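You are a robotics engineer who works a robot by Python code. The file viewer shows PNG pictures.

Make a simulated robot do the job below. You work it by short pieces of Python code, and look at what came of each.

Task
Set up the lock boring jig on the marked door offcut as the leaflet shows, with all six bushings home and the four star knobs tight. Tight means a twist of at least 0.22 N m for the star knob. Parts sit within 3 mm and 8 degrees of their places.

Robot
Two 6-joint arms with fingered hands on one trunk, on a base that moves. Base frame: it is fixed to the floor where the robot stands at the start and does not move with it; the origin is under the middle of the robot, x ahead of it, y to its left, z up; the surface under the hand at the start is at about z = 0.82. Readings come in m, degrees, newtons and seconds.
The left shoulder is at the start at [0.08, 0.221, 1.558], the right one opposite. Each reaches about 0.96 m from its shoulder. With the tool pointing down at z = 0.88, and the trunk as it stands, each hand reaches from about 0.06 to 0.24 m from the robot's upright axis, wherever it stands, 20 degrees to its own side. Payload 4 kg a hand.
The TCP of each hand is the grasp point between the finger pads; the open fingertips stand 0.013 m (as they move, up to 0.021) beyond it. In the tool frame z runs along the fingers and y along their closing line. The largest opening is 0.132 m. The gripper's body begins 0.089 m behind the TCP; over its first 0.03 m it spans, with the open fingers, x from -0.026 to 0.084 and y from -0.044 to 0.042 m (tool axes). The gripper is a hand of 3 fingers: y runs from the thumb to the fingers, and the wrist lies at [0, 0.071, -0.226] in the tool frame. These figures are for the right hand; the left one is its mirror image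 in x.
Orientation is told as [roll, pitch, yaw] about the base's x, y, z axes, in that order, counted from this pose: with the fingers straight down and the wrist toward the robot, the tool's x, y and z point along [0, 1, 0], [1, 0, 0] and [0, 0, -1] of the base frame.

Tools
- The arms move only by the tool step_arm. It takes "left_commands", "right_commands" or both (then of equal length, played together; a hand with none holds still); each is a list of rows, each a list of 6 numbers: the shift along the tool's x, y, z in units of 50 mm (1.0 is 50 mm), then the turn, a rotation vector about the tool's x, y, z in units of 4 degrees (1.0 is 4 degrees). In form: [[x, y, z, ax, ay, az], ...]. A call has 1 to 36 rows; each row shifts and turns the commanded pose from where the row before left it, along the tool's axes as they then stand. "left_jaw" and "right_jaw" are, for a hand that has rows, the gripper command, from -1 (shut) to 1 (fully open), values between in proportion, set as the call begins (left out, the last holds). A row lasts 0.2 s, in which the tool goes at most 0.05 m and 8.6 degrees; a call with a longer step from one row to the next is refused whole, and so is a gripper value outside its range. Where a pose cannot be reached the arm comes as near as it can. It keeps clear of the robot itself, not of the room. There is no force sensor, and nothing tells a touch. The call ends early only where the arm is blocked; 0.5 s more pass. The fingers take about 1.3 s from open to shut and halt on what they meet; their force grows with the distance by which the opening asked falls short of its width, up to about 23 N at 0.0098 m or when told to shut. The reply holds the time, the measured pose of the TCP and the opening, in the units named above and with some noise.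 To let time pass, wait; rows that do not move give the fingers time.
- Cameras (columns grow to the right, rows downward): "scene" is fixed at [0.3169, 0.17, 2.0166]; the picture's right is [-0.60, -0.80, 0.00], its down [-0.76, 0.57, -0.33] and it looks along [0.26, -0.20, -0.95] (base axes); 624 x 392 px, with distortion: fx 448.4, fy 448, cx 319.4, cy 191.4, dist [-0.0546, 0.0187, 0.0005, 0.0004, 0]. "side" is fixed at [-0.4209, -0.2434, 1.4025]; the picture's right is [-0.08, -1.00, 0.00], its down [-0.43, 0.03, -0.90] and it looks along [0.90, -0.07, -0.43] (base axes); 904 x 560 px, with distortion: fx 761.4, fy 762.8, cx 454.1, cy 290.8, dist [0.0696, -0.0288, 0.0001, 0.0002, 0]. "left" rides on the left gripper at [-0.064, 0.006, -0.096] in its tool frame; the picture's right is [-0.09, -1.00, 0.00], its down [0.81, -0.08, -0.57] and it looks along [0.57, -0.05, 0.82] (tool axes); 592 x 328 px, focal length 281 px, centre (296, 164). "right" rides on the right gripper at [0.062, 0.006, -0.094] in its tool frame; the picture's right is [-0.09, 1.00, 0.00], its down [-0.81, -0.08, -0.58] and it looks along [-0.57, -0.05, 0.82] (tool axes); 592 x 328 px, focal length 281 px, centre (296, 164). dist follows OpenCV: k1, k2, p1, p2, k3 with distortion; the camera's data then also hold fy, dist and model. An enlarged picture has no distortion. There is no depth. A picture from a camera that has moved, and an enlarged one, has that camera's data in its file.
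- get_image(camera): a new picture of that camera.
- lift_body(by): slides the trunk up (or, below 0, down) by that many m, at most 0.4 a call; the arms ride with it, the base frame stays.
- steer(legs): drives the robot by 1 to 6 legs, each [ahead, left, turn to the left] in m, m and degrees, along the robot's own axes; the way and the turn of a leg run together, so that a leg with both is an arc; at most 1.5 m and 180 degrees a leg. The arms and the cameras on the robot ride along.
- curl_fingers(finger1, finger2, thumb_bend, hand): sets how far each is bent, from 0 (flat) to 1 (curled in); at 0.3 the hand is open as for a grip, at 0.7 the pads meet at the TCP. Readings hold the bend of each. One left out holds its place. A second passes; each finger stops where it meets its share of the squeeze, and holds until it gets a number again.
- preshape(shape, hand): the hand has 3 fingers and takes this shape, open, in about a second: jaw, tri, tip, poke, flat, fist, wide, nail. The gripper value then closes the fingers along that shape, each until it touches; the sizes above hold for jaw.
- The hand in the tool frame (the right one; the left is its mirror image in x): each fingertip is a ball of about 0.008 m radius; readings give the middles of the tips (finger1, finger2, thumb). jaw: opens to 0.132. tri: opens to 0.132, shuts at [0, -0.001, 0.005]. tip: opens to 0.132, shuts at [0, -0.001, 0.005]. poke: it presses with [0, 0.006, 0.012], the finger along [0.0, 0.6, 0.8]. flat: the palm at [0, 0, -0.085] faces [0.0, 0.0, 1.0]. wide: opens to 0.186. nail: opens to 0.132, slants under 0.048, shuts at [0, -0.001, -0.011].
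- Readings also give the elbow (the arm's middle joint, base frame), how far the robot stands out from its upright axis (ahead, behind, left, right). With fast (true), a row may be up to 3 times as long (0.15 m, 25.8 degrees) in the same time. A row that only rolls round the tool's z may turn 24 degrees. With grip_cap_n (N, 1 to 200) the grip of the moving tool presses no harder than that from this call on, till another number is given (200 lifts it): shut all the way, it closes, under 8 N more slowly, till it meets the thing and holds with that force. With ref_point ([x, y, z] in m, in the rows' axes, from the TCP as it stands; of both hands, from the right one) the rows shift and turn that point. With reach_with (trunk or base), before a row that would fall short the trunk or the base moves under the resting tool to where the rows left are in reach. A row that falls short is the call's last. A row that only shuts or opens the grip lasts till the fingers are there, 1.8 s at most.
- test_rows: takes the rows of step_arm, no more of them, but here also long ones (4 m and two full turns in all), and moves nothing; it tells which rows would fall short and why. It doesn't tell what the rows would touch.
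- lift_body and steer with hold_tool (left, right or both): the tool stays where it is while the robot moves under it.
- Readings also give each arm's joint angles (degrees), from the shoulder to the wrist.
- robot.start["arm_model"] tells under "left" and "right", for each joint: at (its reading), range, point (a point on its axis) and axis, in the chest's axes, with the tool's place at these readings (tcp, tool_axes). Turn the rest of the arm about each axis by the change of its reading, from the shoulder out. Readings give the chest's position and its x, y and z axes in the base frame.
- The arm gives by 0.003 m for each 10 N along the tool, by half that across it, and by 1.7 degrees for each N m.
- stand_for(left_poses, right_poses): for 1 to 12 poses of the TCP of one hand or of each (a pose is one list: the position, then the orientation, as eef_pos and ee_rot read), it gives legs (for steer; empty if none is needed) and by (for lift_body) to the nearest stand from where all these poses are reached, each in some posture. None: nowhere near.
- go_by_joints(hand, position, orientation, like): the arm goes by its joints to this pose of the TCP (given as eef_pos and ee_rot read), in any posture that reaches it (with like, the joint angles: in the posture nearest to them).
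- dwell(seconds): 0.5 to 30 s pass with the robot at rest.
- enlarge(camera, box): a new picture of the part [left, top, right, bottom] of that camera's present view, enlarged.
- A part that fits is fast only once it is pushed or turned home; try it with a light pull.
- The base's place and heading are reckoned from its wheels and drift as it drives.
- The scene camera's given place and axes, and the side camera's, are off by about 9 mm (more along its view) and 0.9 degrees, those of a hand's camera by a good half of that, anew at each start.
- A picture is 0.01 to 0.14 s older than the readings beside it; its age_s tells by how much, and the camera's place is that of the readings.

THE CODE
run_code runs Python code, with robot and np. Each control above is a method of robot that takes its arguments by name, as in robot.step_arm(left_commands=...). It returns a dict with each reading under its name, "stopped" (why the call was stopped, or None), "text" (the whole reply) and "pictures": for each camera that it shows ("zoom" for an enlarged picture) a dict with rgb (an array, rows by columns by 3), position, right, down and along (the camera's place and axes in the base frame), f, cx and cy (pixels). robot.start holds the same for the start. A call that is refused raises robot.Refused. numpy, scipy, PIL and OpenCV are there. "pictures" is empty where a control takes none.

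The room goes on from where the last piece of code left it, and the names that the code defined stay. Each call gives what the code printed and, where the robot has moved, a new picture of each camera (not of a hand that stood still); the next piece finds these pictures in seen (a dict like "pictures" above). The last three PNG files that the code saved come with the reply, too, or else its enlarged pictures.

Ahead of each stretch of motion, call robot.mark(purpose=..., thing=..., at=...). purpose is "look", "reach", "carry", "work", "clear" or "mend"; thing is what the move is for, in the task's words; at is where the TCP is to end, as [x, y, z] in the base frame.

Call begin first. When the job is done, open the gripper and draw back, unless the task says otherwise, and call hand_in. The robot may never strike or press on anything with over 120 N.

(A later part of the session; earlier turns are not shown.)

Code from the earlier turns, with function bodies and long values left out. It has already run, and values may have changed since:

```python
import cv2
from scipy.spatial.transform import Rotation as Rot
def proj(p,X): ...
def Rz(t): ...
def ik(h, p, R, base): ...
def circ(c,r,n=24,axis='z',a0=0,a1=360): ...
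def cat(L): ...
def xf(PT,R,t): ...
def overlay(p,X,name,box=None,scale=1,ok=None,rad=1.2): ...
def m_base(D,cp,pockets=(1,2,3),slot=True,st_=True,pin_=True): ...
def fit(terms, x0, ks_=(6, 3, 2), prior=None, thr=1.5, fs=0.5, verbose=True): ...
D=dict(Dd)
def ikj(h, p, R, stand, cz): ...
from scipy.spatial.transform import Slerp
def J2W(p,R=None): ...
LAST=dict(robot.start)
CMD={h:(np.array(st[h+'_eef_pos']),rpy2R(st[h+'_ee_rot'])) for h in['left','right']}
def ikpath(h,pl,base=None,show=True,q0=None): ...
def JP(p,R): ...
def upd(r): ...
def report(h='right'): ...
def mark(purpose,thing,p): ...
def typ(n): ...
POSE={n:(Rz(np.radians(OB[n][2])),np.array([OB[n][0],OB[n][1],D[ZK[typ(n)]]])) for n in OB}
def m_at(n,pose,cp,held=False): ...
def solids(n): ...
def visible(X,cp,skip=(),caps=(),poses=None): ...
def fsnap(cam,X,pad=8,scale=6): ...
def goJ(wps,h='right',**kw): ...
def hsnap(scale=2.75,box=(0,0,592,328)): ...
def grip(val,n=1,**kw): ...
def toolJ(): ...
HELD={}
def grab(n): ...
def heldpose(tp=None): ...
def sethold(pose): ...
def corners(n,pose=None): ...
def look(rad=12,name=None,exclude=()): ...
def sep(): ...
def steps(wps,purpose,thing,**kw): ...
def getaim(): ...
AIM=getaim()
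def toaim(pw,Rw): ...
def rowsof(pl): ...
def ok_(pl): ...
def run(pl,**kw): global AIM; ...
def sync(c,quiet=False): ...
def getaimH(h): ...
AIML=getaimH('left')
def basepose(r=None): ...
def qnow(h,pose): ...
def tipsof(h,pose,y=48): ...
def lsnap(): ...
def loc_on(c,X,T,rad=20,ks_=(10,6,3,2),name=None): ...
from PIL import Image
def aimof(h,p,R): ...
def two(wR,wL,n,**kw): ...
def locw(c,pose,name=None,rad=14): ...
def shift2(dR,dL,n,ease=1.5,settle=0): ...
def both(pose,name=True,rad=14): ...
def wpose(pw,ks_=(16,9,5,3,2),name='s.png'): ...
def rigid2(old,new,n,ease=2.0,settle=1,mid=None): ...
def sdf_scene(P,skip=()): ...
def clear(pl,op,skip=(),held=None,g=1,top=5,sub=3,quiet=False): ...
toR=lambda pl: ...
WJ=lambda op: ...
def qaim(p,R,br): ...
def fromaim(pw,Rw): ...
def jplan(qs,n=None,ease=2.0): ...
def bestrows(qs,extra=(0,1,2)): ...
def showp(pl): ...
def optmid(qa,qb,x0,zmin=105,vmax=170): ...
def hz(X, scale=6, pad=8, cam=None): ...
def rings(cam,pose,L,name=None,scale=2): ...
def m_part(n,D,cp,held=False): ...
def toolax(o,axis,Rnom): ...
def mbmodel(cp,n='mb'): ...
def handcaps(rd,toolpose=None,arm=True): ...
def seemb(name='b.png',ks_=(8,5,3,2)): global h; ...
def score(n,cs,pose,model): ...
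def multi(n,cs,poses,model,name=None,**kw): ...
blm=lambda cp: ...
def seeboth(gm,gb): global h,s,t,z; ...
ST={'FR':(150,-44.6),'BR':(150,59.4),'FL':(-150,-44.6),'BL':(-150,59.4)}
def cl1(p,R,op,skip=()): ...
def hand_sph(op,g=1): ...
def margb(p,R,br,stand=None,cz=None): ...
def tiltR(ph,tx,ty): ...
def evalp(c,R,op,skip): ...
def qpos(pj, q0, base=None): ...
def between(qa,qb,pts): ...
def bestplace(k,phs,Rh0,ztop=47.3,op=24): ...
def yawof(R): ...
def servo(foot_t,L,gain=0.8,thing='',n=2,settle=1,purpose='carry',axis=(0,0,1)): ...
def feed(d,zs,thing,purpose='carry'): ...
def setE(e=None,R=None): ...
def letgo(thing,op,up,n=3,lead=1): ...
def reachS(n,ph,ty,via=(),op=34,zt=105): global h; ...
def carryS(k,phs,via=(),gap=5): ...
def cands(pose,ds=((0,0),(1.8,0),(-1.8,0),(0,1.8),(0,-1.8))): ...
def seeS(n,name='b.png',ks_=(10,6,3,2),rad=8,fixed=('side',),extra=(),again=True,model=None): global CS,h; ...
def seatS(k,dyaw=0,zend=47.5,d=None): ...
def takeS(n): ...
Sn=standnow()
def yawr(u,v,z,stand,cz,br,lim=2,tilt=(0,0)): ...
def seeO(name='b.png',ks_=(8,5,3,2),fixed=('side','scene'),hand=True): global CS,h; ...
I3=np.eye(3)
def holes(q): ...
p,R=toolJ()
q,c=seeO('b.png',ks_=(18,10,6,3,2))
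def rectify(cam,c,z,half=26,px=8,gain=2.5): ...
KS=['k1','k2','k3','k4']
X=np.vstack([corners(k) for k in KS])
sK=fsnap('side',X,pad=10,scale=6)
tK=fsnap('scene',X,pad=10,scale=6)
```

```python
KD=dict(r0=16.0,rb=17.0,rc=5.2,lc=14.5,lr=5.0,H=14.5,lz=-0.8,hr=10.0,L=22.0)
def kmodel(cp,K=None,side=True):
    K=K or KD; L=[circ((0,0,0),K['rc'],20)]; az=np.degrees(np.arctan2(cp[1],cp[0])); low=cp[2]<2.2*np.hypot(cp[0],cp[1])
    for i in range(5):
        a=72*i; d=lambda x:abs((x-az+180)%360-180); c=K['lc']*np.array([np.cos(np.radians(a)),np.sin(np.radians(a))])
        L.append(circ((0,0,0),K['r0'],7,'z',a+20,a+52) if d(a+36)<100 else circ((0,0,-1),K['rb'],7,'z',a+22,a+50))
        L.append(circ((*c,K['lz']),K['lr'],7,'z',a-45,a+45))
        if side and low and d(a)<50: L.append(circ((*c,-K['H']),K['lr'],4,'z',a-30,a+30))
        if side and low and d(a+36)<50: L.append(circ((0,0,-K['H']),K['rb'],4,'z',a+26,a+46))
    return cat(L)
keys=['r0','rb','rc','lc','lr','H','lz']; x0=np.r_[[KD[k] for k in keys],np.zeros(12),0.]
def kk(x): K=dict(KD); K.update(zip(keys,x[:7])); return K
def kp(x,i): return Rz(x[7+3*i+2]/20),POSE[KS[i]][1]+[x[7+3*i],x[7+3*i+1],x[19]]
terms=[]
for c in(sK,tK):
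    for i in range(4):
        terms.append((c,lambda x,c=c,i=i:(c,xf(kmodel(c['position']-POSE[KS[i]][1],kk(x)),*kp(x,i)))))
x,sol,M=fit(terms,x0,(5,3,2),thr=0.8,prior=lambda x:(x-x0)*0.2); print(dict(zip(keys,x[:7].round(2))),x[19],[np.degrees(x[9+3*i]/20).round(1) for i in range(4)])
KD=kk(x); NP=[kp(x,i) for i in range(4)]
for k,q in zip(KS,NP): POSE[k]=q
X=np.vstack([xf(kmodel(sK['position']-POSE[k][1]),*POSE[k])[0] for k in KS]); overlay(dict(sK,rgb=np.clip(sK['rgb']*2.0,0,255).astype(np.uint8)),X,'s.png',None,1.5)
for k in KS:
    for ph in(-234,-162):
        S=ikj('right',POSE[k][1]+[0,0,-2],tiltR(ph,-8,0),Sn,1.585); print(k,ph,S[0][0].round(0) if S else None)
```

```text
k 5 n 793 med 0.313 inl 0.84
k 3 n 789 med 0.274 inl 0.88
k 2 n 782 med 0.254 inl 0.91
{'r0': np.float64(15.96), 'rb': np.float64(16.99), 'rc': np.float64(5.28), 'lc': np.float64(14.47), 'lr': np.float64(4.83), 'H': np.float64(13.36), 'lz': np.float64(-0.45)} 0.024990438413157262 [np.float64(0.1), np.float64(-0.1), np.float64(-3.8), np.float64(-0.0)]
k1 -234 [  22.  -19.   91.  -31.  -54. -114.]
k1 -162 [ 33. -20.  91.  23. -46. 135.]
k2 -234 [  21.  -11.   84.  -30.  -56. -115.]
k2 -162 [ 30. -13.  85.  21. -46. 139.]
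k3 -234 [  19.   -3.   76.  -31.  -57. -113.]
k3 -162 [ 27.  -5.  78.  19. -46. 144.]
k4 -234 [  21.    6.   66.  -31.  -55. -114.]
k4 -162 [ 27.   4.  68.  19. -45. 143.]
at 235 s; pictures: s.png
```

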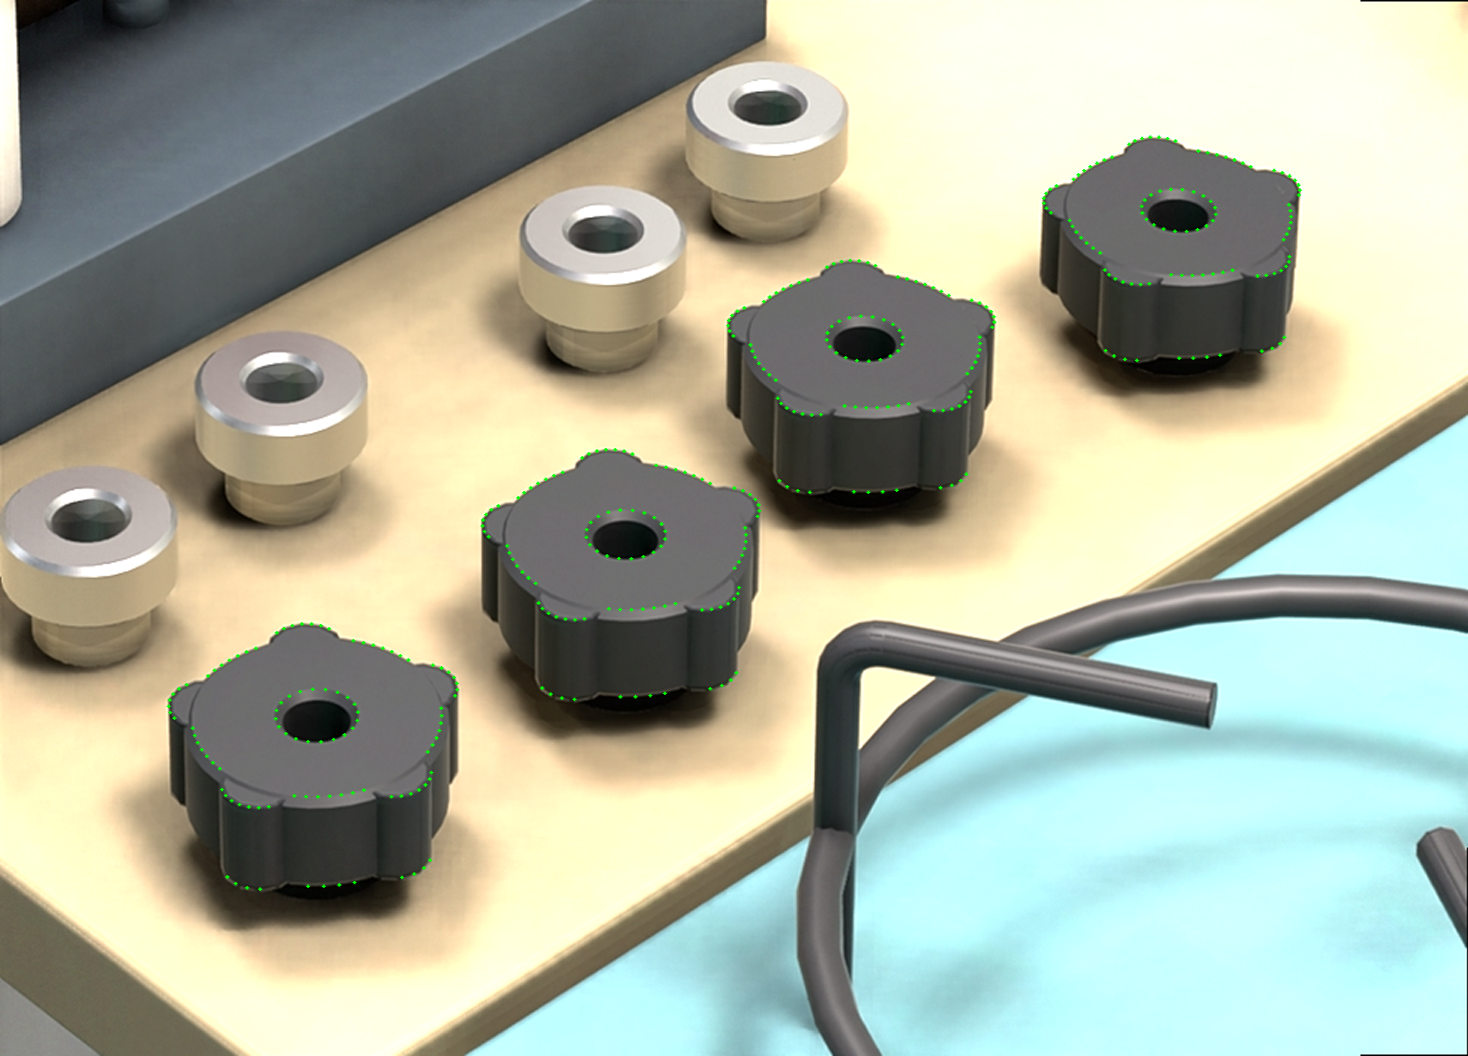

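```python
_old6=m_part
def m_part(n,D,cp,held=False):
    return kmodel(cp) if typ(n)=='k' else _old6(n,D,cp,held)
_sol=solids
def solids(n): return [('c',19.3,0,-14),('c',10,-14,-22)] if typ(n)=='k' else _sol(n)
def static_pts(cam,caps,exclude=()):
    cp=cam['position']; L=[]
    X,T=m_base(D,cp); v=visible(X,cp,('base',),caps); L.append((X[v],T[v]))
    for n in POSE:
        if n in exclude or n in('c1','c2','c3'): continue
        X,T=m_at(n,POSE[n],cp); v=visible(X,cp,(n,),caps); L.append((X[v],T[v]))
    X,T=cat(L); uv=proj(cam,X); H,W=cam['rgb'].shape[:2]
    v=((X-cp)@cam['along']>20)&(uv>0).all(1)&(uv<[W,H]).all(1)
    return X[v],T[v]
def trunk(by,purpose,thing):
    global AIM,AIML
    p,R=toolJ(); mark(purpose,thing,J2W(p+[0,0,by*1000])); r=robot.lift_body(by=by); upd(r); AIM=getaim(); AIML=getaimH('left'); CMD['left']=AIML; setE(); report()
print(LAST['trunk travel left (down, up)'])
trunk(0.072,'clear','orange plate'); print(LAST['trunk travel left (down, up)'])
h=look(rad=12,name='a.png')
GK=np.array([0,2.0,4.4])
def kgrip(pose,ph,tx=-7,dep=6.5):
    R=tiltR(ph,tx,0); return pose[1]+[0,0,-dep]-R@GK,R
def lobeph(pose,near):
    a=np.degrees(np.arctan2(pose[0][1,0],pose[0][0,0]))-90; return a+72*np.round((near-a)/72)
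setE(); p,R=toolJ(); pg,Rg=kgrip(POSE['k1'],lobeph(POSE['k1'],-234))
qs=between(qnow('right',AIM),qaim(pg+[0,0,75],Rg,0),[[120,-25,150],[235,-70,125]])[1:]+[qaim(pg+[0,0,32],Rg,0)]; print(np.round(qs))
pl,Q=jplan(qs); print(len(pl)); pl,Q=jplan(qs,n=17,ease=2.5); rows=np.array(rowsof(pl)); print(np.linalg.norm(rows[:,:3],axis=1).max()*50,np.linalg.norm(rows[:,3:],axis=1).max()*4,np.abs(np.diff(Q,axis=0)).max(0)); showp(pl); clear(pl,60); ok_(pl)
```

```text
[-0.764, 0.076]
t=236.0 right jig [-20.1   2.8 133.4] err(jig mm) [-1.5 -1.2  0.2] rot err [-0.21  0.01 -0.25] w 0.0707 tips [[12.1, 44.2, 4.3], [-12.1, 43.7, 5.2], [0.5, -44.9, 3.6]] q [-10.4  -2.   97.9  34.2 -77.3 111.7] chest 1.5825 stopped None
[-0.836, 0.004]
loccam n 337 inl 286 med 0.38 sd [0.06 0.1  0.04 0.53 0.2  0.18]
tool (vision) [-18.58   2.92 132.64] y-heading -85.39 z [ 0.0194  0.0516 -0.9985] E [ 0.08 -0.52 -1.12] [-0.24 -0.03  0.47]
[[ -12.  -13.  108.   26.  -76.   83.]
 [ -10.  -22.  114.   19.  -74.   54.]
 [  -4.  -29.  117.   11.  -73.   25.]
 [   6.  -33.  118.    3.  -71.   -4.]
 [  17.  -35.  118.   -5.  -70.  -33.]
 [  25.  -34.  119.  -13.  -68.  -62.]
 [  27.  -30.  115.  -20.  -66.  -91.]
 [  22.  -23.  107.  -28.  -65. -120.]
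 [  22.  -21.   98.  -30.  -59. -117.]]
32
32.17481136525167 15.781307189612702 [ 6.7955  5.3398  7.0841  5.1831  3.8119 19.2942]
[[-14, 3, 132], [-1, 1, 131], [20, -2, 134], [41, -5, 138], [63, -9, 142], [86, -14, 146], [110, -20, 148], [135, -28, 147], [160, -38, 143], [184, -48, 137], [206, -57, 131], [224, -65, 121], [239, -71, 108], [251, -76, 93], [262, -79, 76], [270, -79, 45], [272, -79, 28]]
clear [('pot2', (11.8, 16.0, [0, -52, -30])), ('k1', (21.6, 16.0, [0, -39, 4])), ('k2', (25.0, 16.0, [0, -39, 4])), ('b1', (26.8, 16.0, [-12, 38, 5])), ('stud0', (33.4, 7.7, [0, -39, 4]))]
right hand would fall short: row 10, 11, 12, 13, 14, 15, 16, 17 (row 10: the arm would meet the robot's body; short by 0.008 m and 5.0 degrees; another posture of the arm reaches the last pose; with reach_with the robot looks for a place from which the rows are in reach)
right fingertips at the last pose, as now bent (base frame): [[0.274, -0.213, 0.873], [0.297, -0.22, 0.873], [0.261, -0.302, 0.863]]
Traceback (most recent call last):
  File "code173", line 29, in <module>
    pl,Q=jplan(qs); print(len(pl)); pl,Q=jplan(qs,n=17,ease=2.5); rows=np.array(rowsof(pl)); print(np.linalg.norm(rows[:,:3],axis=1).max()*50,np.linalg.norm(rows[:,3:],axis=1).max()*4,np.abs(np.diff(Q,axis=0)).max(0)); showp(pl); clear(pl,60); ok_(pl)
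                                                                                                                                                                                                                                                    ~~~^^^^
  File "code56", line 16, in ok_
    if 'every row' not in t: print(t); raise RuntimeError('out of reach')
                                       ^^^^^^^^^^^^^^^^^^^^^^^^^^^^^^^^^^
RuntimeError: out of reach
at 236 s; pictures: scene, right, left, side, a.png
```

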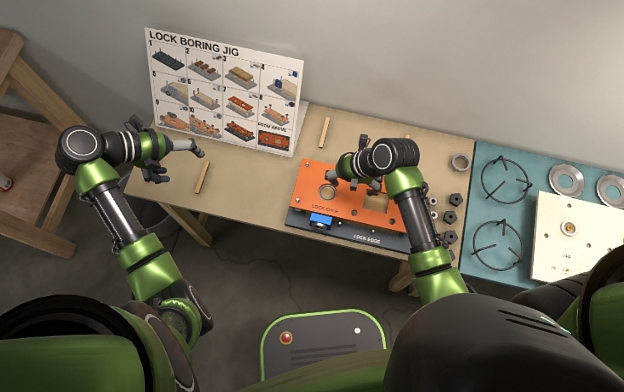

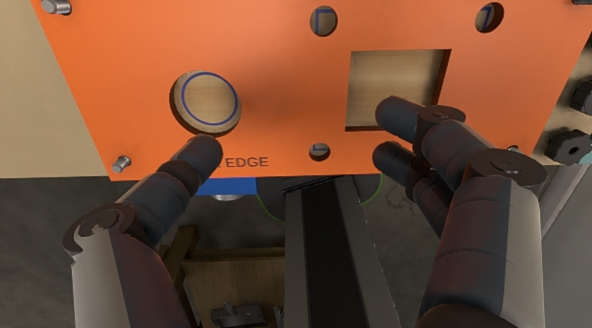

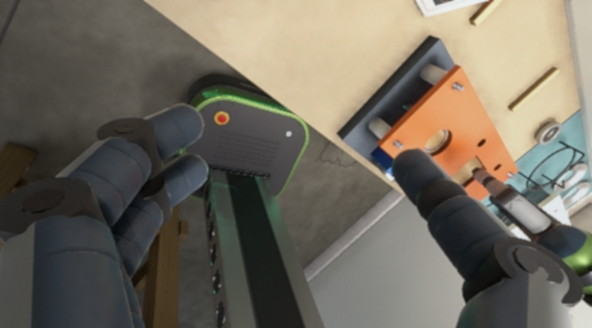

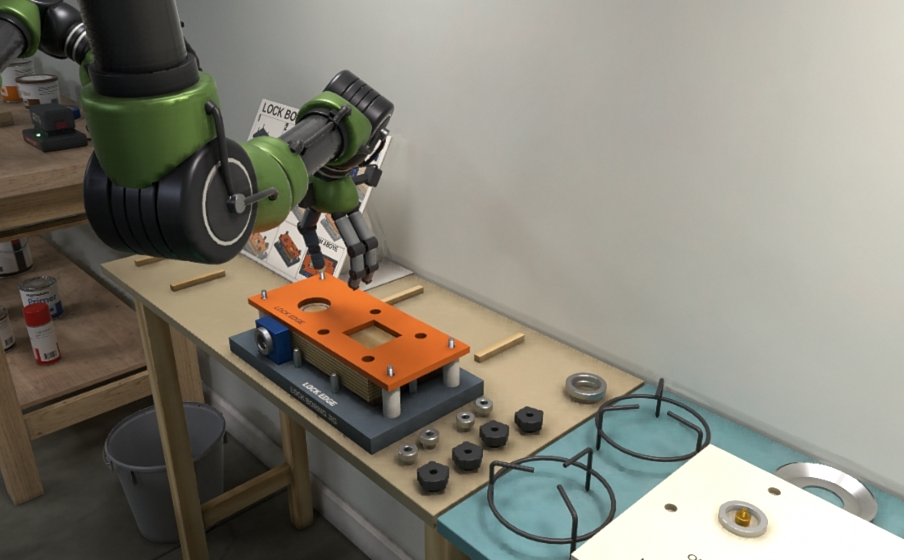

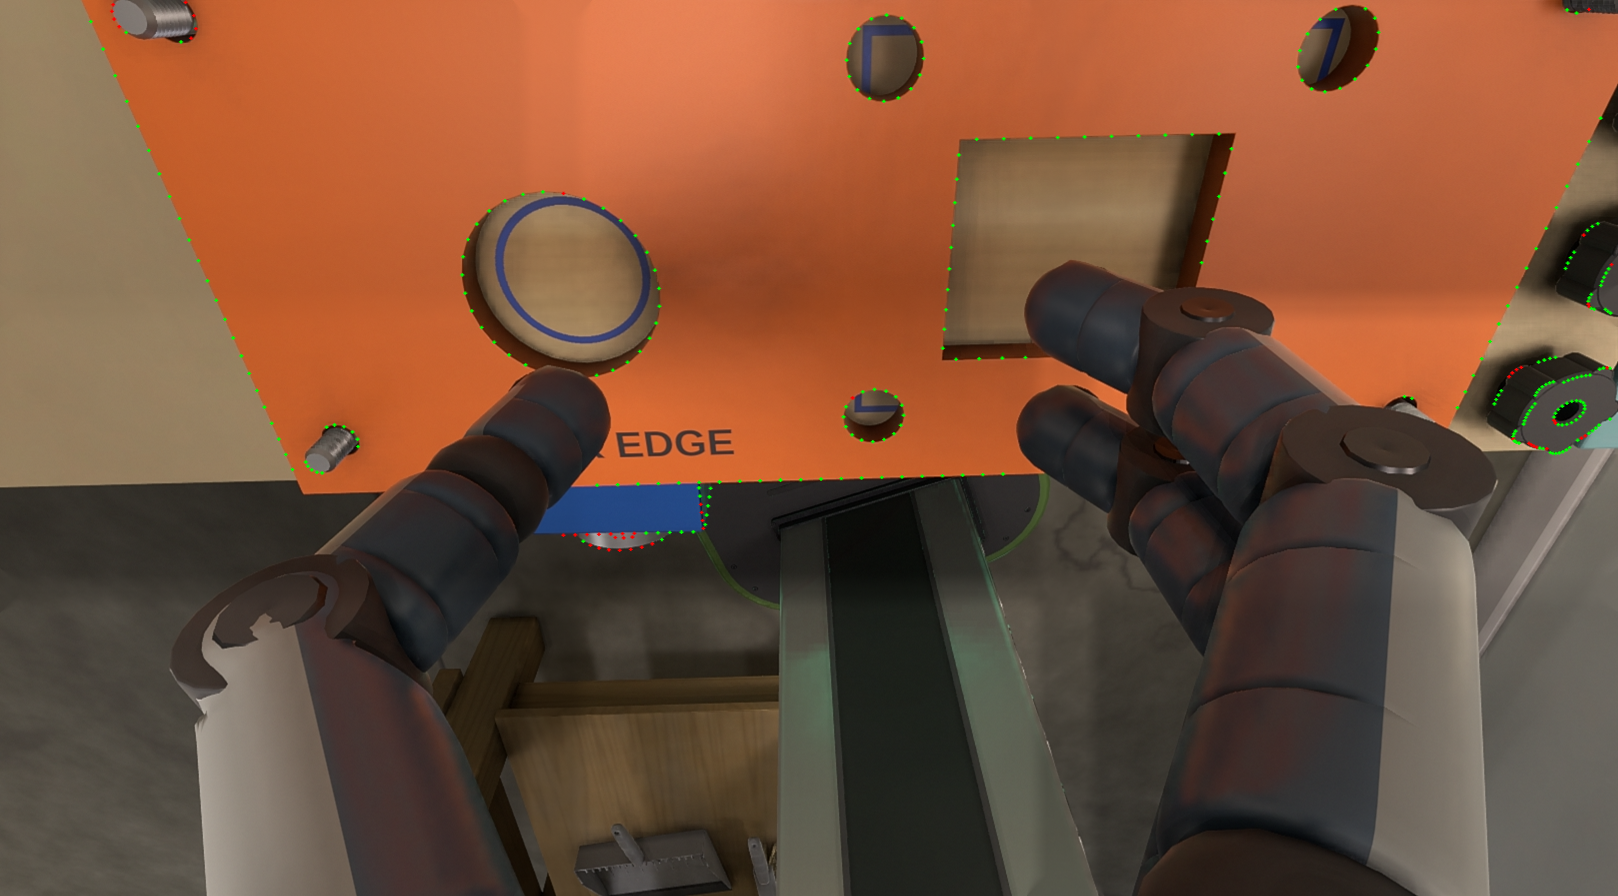

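```python
def reachK(n,near,via=(),op=50,tx=-7):
    global h
    setE(); p,R=toolJ(); pg,Rg=kgrip(POSE[n],lobeph(POSE[n],near),tx); sl=Slerp([0,1],Rot.from_matrix([R,Rg]))
    wps=[(np.array(a,float),sl(f).as_matrix()) for a,f in via]+[(pg+[0,0,62],Rg),(pg+[0,0,14],Rg)]
    pl=goJ(wps,ease=2.0); pl=pl[:-1]+[JP(pg+[0,0,d],Rg) for d in(13,5,0,0)]; ikpath('right',pl); a=clear(pl,op,top=4); assert a[0][1][0]>2.5; ok_(pl); mark('reach','star knob',pl[-1][0]); run(pl,right_jaw=WJ(op))
    h=look(rad=12,name='a.png'); p,R=toolJ(); print('knob middle in tool',((POSE[n][1]+[0,0,-6.5]-p)@R).round(1))
E0=np.array([0.2,0.3,-1.0])
reachK('k4',-90,via=[((215,68,118),0.8)])
```

```text
right 15 rows; q min [ -9.  -3.  59.  32. -95.  70.] max [ 30.  11.  98.  36. -78. 110.] step 9.0 unreach 0
clear [('table', (2.9, 13.0, [0, -34, 4])), ('k4', (5.8, 14.0, [-12, 33, 5])), ('b4', (6.8, 13.0, [0, -42, -13])), ('o', (27.0, 11.0, [0, -57, -45]))]
t=239.2 right jig [268.3  83.8  -2.4] err(jig mm) [ 0.7 -0.3  1.3] rot err [-0.4   0.1  -0.47] w 0.0495 tips [[11.5, 33.1, 4.7], [-11.7, 33.4, 5.1], [0.4, -33.2, 3.7]] q [ 30.4  10.7  60.3  33.  -80.2  70.6] chest 1.5822 stopped None
loccam n 628 inl 457 med 0.29 sd [0.07 0.04 0.09 0.38 0.44 0.25]
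tool (vision) [267.98  83.73  -2.56] y-heading -90.16 z [ 0.1154 -0.0078 -0.9933] E [ 0.55 -0.09  0.22] [-0.3   0.29  0.19]
knob middle in tool [0.4 1.5 5.6]
at 239 s; pictures: scene, right, side, a.png
```

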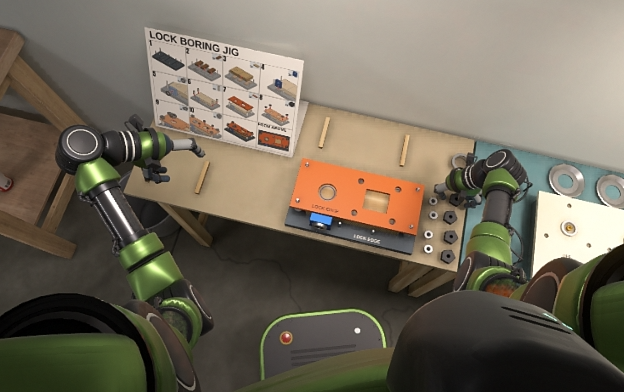

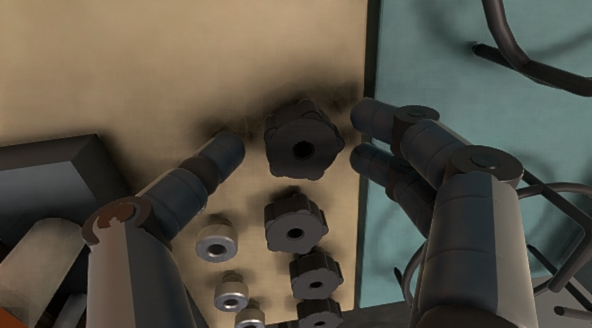

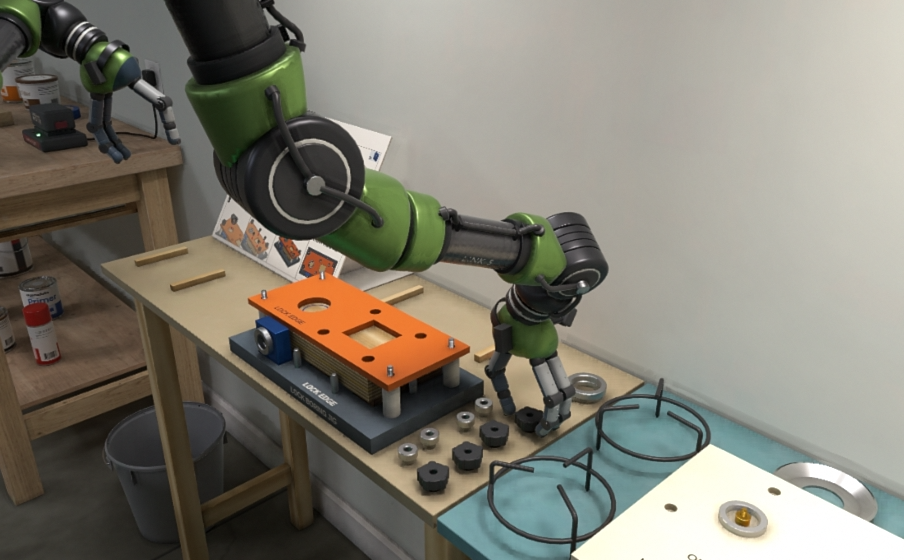

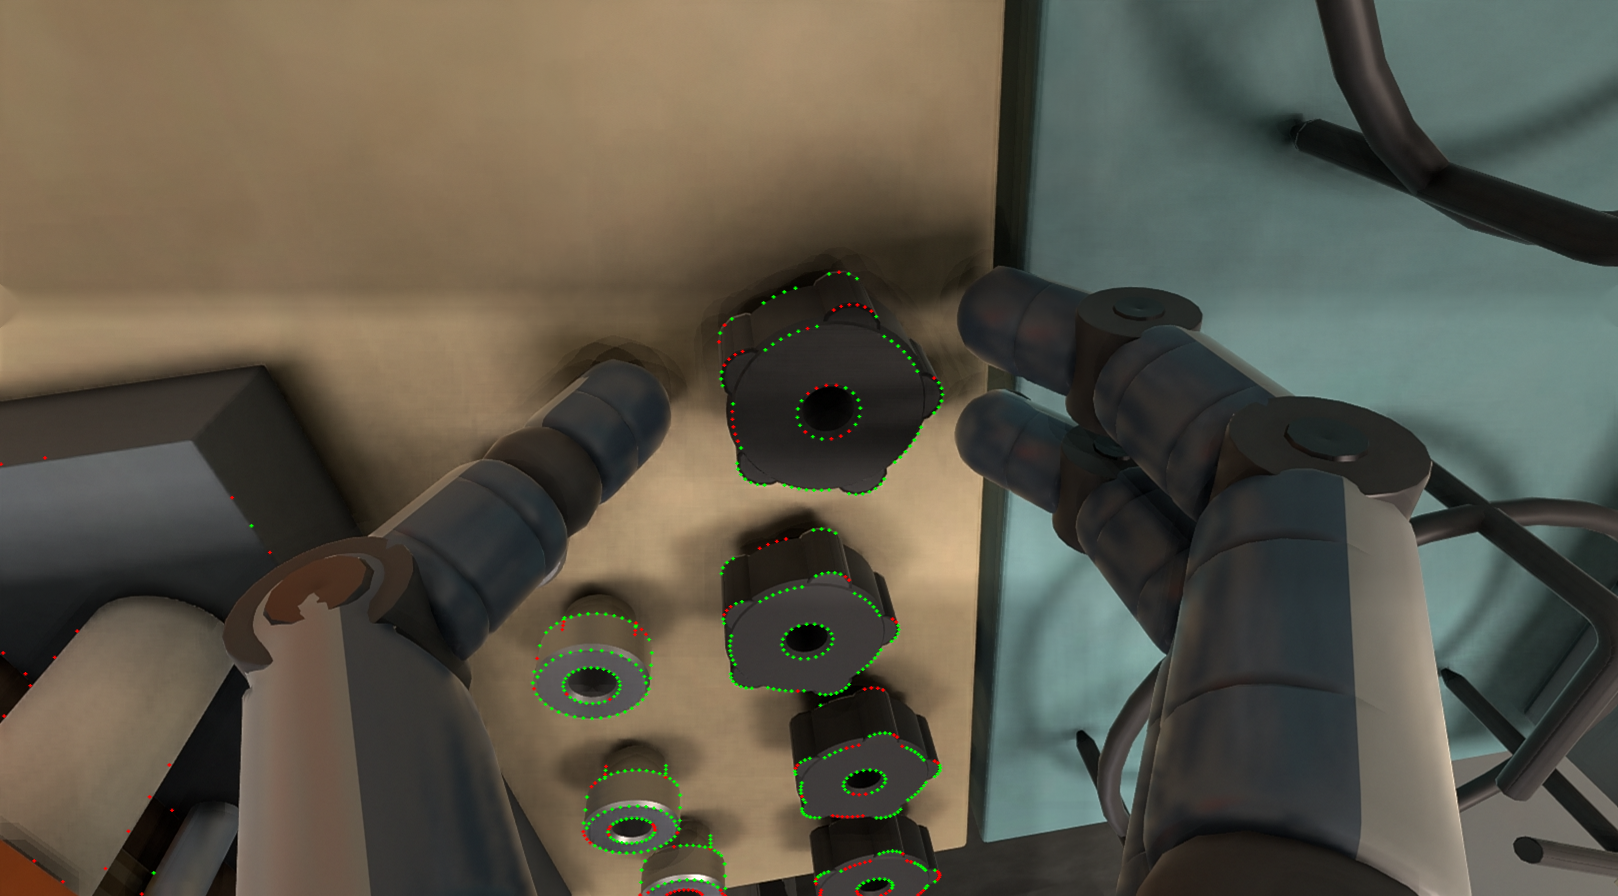

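```python
def seeK(n,name='b.png',ks_=(8,5,3,2),rad=8,fixed=('side',),again=True,cand=None,wz=0.02):
    global h,CS
    if again: h=look(rad=rad,exclude=(n,))
    CS=[hz(corners(n),scale=4,pad=6,cam=h)]+[fsnap(c,corners(n),pad=12,scale=6) for c in fixed]
    CS=[dict(c,rgb=np.clip(c['rgb']*2.0,0,255).astype(np.uint8)) for c in CS]
    q=multi(n,CS,cand or cands(POSE[n],((0,0),(1.2,0),(-1.2,0),(0,1.2),(0,-1.2))),kmodel,name,ks_=ks_,w=(0.2,0.2,0.2,0.02,0.02,wz)); print('bottom',(q[1]-22*q[0][:,2]).round(2)); return q
grip(WJ(16),1,grip_cap_n=15); print('sep',sep()); assert 38<sep()<47
q=seeK('k4',again=False); POSE['k4']=q; grab('k4'); print(HELD['t'].round(1),HELD['R'][:,2].round(3))
p,R=toolJ(); print('tips in knob',((p+np.array(LAST['right_fingertips'])*1000@R.T-q[1])@q[0]).round(1).tolist())
def kpose(k,ztop,ph,xy=None):
    # tool pose that holds the knob upright on stud k with the hand's heading ph
    R0=tiltR(0,-7,0); p,R=toolax((0,0,0),(0,0,1),R0); Rr=Rz(np.radians(ph)); return np.r_[ST[k] if xy is None else xy,ztop]+Rr@p,Rr@R
for zt in(96,80):
    out=[]
    for ph in range(235,-130,-25):
        S=ik('right',*toaim(*JP(*kpose('FL',zt,ph))),basepose()); out.append((ph,S[0][0].round(0).astype(int).tolist() if S else None))
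    print(zt,out)
```

```text
t=240.3 right jig [268.1  83.3  -2.6] err(jig mm) [ 0.2 -0.5 -0.1] rot err [ 0.02 -0.27 -0.2 ] w 0.0283 tips [[11.8, 19.9, 4.8], [-11.6, 20.9, 4.7], [-0.5, -20.6, 3.3]] q [ 30.4  10.7  60.3  33.  -80.2  70.6] chest 1.5822 stopped None
sep 41.0
[np.float64(0.69), np.float64(0.65), np.float64(0.64), np.float64(0.63), np.float64(0.6)]
k4 at [270.02  84.38  -0.47] tilt/yaw(deg about u,v,z) [ 0.35 -1.55  0.58] ['57/85 med 0.43', '34/49 med 0.48'] sd [0.03 0.02 0.04 2.63 3.58 3.79]
bottom [270.61  84.51 -22.47]
[ 0.6  2.3 -1.8] [-0.014  0.089 -0.996]
tips in knob [[18.3, 10.8, -5.2], [19.0, -12.6, -4.7], [-22.3, -0.9, -7.1]]
96 [(235, [-34, 7, 82, 2, -54, 178]), (210, [-37, 8, 81, -17, -57, -149]), (185, [-39, 10, 78, -30, -68, -120]), (160, [-40, 13, 74, -35, -81, -97]), (135, [-40, 16, 69, -34, -94, -75]), (110, [-39, 20, 64, -29, -105, -54]), (85, [-38, 23, 60, -18, -113, -30]), (60, [-35, 24, 58, -5, -116, -6]), (35, [-33, 24, 58, 10, -115, 19]), (10, [-31, 22, 61, 22, -110, 43]), (-15, [-29, 19, 65, 31, -101, 65]), (-40, [-29, 15, 70, 34, -89, 86]), (-65, [-29, 12, 75, 33, -75, 108]), (-90, [-31, 9, 79, 25, -63, 133]), (-115, [-33, 7, 81, 9, -55, 164])]
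80 [(235, [-34, 7, 78, 2, -51, 178]), (210, [-37, 8, 78, -18, -55, -148]), (185, [-39, 10, 75, -30, -65, -119]), (160, [-40, 13, 71, -35, -78, -95]), (135, [-40, 17, 65, -34, -91, -73]), (110, [-39, 21, 60, -28, -102, -52]), (85, [-38, 24, 56, -18, -110, -29]), (60, [-35, 25, 53, -4, -113, -6]), (35, [-33, 25, 54, 9, -112, 18]), (10, [-31, 23, 57, 22, -107, 42]), (-15, [-29, 20, 61, 30, -98, 64]), (-40, [-29, 16, 67, 35, -86, 85]), (-65, [-29, 12, 72, 33, -73, 107]), (-90, [-31, 9, 76, 25, -60, 132]), (-115, [-33, 8, 78, 10, -52, 163])]
at 240 s; pictures: scene, right, side, b.png
```

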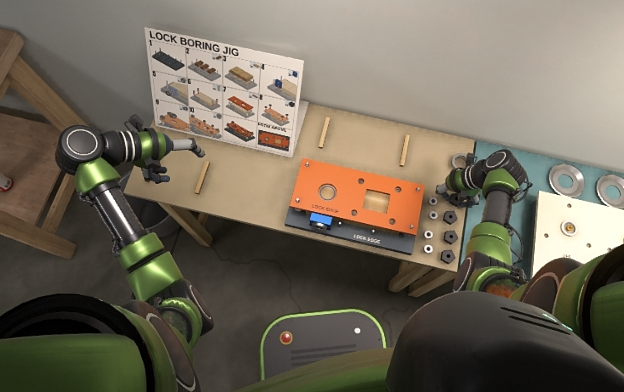

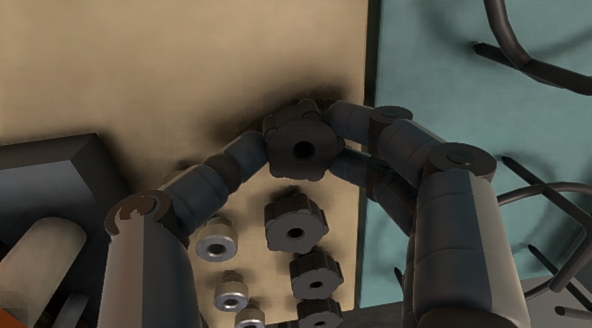

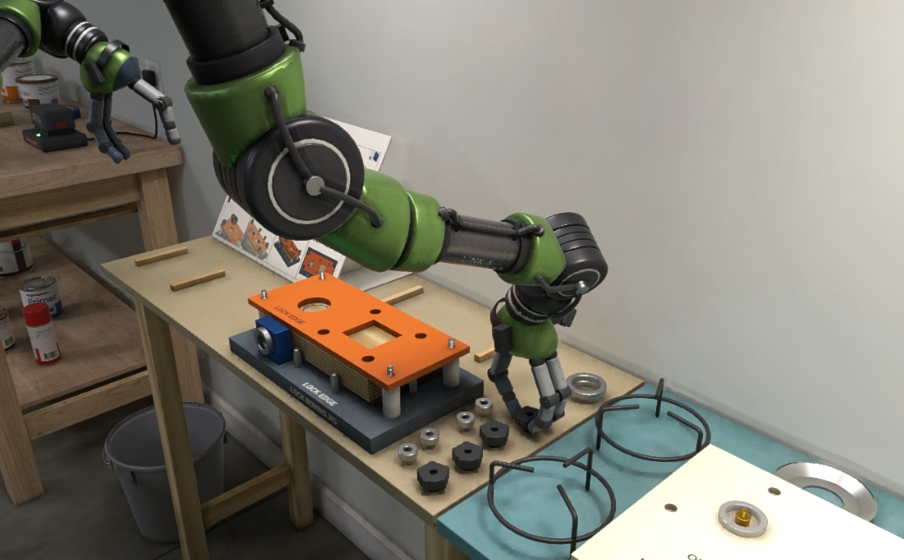

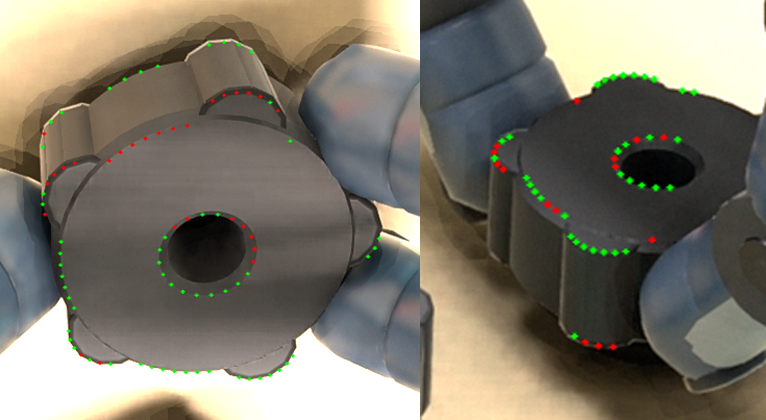

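```python
setE(); p,R=toolJ(); pe,Re=kpose('FL',69.6+22+5,216)
qs=[qaim(p+[0,0,35],R,0)]+between(qaim(p+[-12,0,85],R,0),qaim(pe+[8,4,22],Re,0),[[200,80,135],[20,30,140]])+[qaim(pe+[0,0,4],Re,0)]; print(np.round(qs))
pl,Q=jplan(qs); print(len(pl)); pl,Q=jplan(qs,n=23,ease=2.5); pl+=[JP(pe,Re)]*2; rows=np.array(rowsof(pl)); print(np.linalg.norm(rows[:,:3],axis=1).max()*50,np.linalg.norm(rows[:,3:],axis=1).max()*4,np.abs(np.diff(Q,axis=0)).max(0)); showp(pl); clear(pl[2:],30,held='k4'); ok_(pl)
```

```text
[[  30.    8.   69.   32.  -86.   74.]
 [  29.    6.   81.   33.  -93.   81.]
 [  22.   -8.  101.   27.  -89.   51.]
 [  17.  -14.  106.   22.  -84.   21.]
 [  12.  -17.  106.   16.  -80.   -9.]
 [   8.  -16.  105.   11.  -76.  -39.]
 [   1.  -12.  102.    5.  -72.  -69.]
 [  -8.   -6.   98.   -0.  -68.  -99.]
 [ -21.    0.   94.   -6.  -64. -129.]
 [ -35.    6.   87.  -11.  -59. -159.]
 [ -36.    7.   82.  -12.  -57. -157.]]
43
51.28709308842342 15.500927401671664 [ 5.2002  6.3068 14.8386  2.4409  6.8359 13.3825]
[[265, 86, 14], [255, 86, 64], [237, 85, 95], [220, 84, 110], [200, 81, 124], [178, 76, 131], [155, 71, 136], [130, 65, 138], [106, 58, 139], [82, 51, 140], [58, 44, 141], [36, 37, 140], [14, 29, 140], [-6, 20, 137], [-25, 12, 135], [-43, 3, 131], [-60, -5, 128], [-78, -13, 124], [-94, -21, 121], [-111, -28, 118], [-131, -36, 110], [-147, -41, 101], [-152, -43, 99], [-152, -43, 95], [-152, -43, 95]]
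clear [('stud2', (7.8, 21.0, 'held')), ('o', (17.4, 22.0, 'held')), ('S3', (27.1, 22.0, 'held')), ('w', (31.6, 21.0, 'held')), ('stud1', (38.7, 3.3, [0, -24, 4]))]
at 240 s; pictures: scene, side
```

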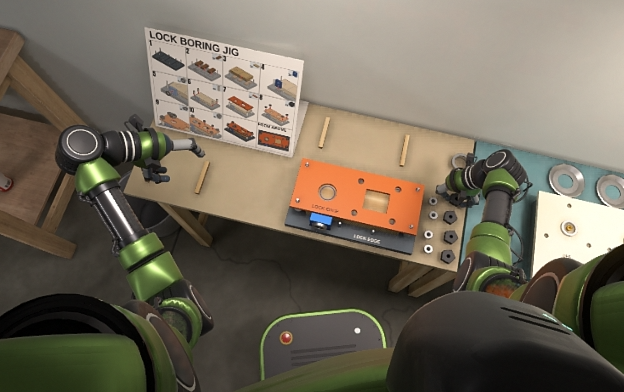

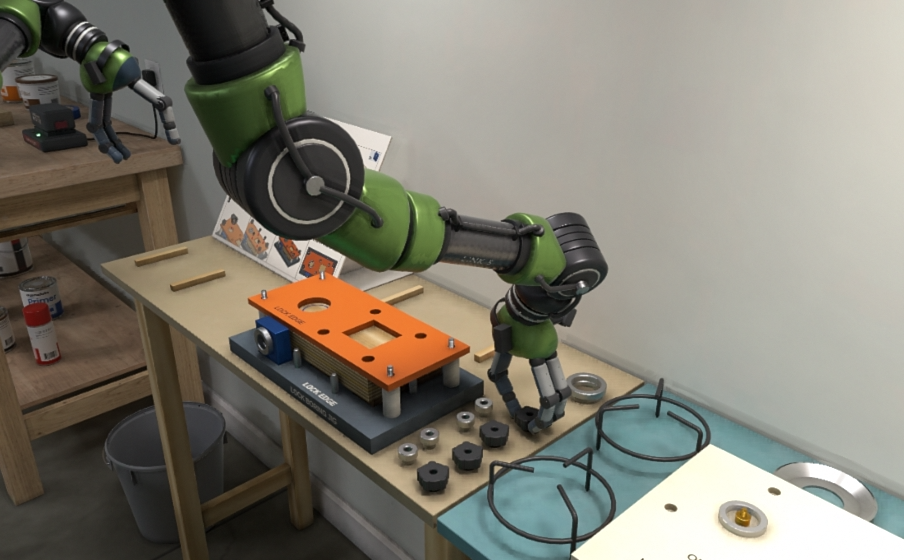

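```python
pl,Q=jplan(qs,n=25,ease=3.0); pl+=[JP(pe,Re)]*2; ok_(pl); mark('carry','star knob',pl[-1][0]); r=run(pl,fast=True); POSE['k4']=heldpose()
q=seeK('k4',rad=14,fixed=('side','scene'),ks_=(12,7,4,2)); sethold(q)
s=fsnap('side',np.vstack([corners('k4'),[[-150,-44.6,50]]]),pad=25,scale=6); Image.fromarray(np.clip(s['rgb']*1.5,0,255).astype(np.uint8)).save('s.png')
```

```text
t=246.9 right jig [-151.7  -43.8   97.8] err(jig mm) [ 0.  -0.5  3.2] rot err [-0.24 -0.04 -0.46] w 0.0283 tips [[11.8, 19.9, 4.8], [-12.1, 19.5, 4.6], [0.7, -22.6, 4.1]] q [ -35.9    6.9   82.3  -12.2  -56.3 -156.7] chest 1.5833 stopped None
loccam n 83 inl 50 med 0.34 sd [0.41 0.26 0.1  1.35 2.45 0.7 ]
tool (vision) [-153.04  -43.05   96.22] y-heading -144.0 z [ 0.0531 -0.0883 -0.9947] E [-1.08  0.55  0.64] [-0.38 -0.78  0.31]
[np.float64(0.75), np.float64(0.74), np.float64(0.73), np.float64(0.73), np.float64(0.72)]
k4 at [-151.29  -43.51   97.73] tilt/yaw(deg about u,v,z) [ -1.33  -0.58 -54.24] ['65/85 med 0.67', '22/31 med 0.35', '0'] sd [0.04 0.03 0.06 2.9  3.19 3.24]
bottom [-151.33  -44.04   75.74]
in hand [ 1.13  1.55 -1.37] [-124.8 -125.2   -5.7]
at 247 s; pictures: scene, right, side, b.png, s.png
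```

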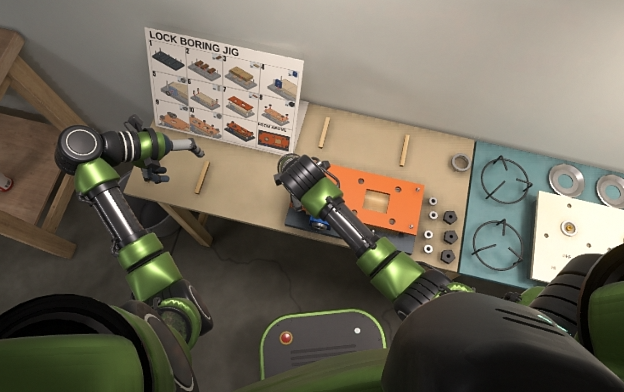

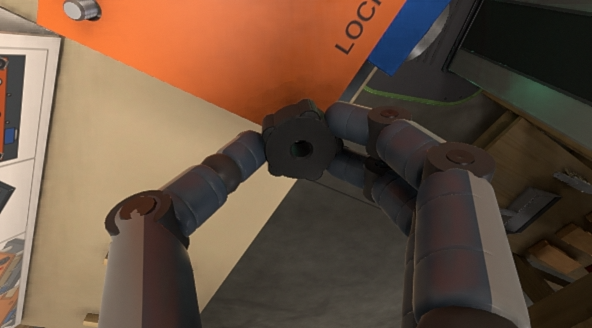

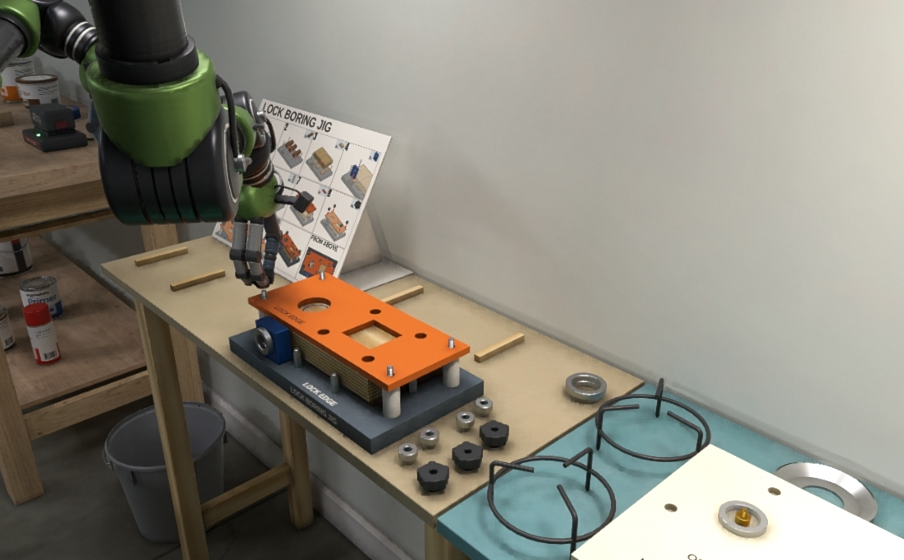

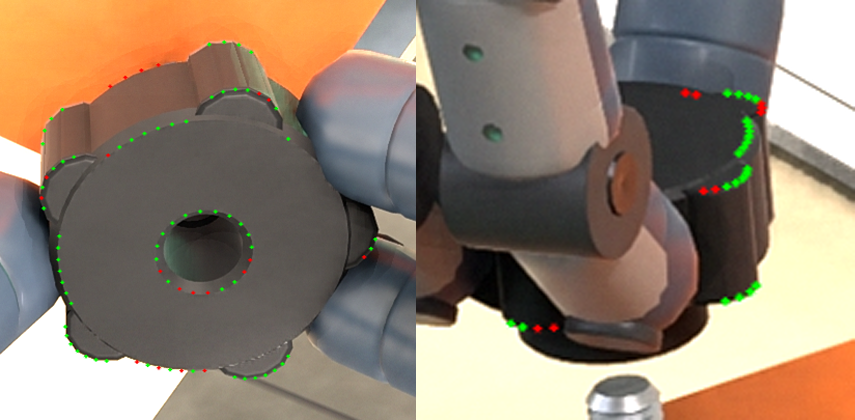

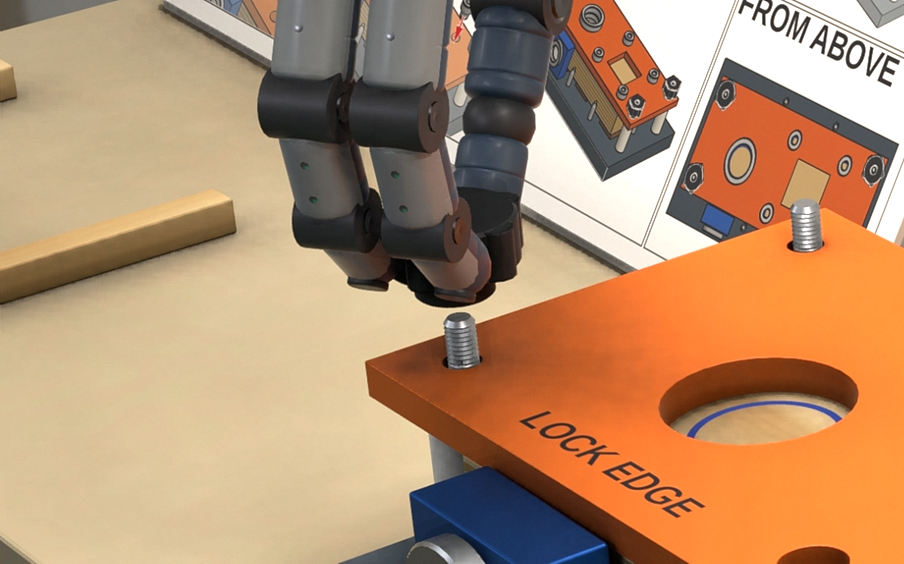

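```python
import inspect
from PIL import Image
print(KD, GK)
X=np.array([[-150+a,-44.6+b,z] for a in(-25,25) for b in(-25,25) for z in(55,100)])
cs=fsnap('side',X,pad=4,scale=6)
im=np.clip(cs['rgb']*1.5,0,255).astype(np.uint8)
Image.fromarray(im).resize((im.shape[1]*2,im.shape[0]*2),Image.BICUBIC).save('a.png')
hh=hsnap(); Image.fromarray(hh['rgb']).save('b.png')
print(im.shape, cs['position'])
```

```text
{'r0': np.float64(15.95656377549394), 'rb': np.float64(16.98805553917621), 'rc': np.float64(5.281438294198838), 'lc': np.float64(14.471777684056743), 'lr': np.float64(4.834634976371574), 'H': np.float64(13.361760501465417), 'lz': np.float64(-0.4452995660785827), 'hr': 10.0, 'L': 22.0} [0.  2.  4.4]
(564, 904, 3) [ 797.1544 -543.1386  557.9291]
at 247 s; pictures: a.png, b.png
```

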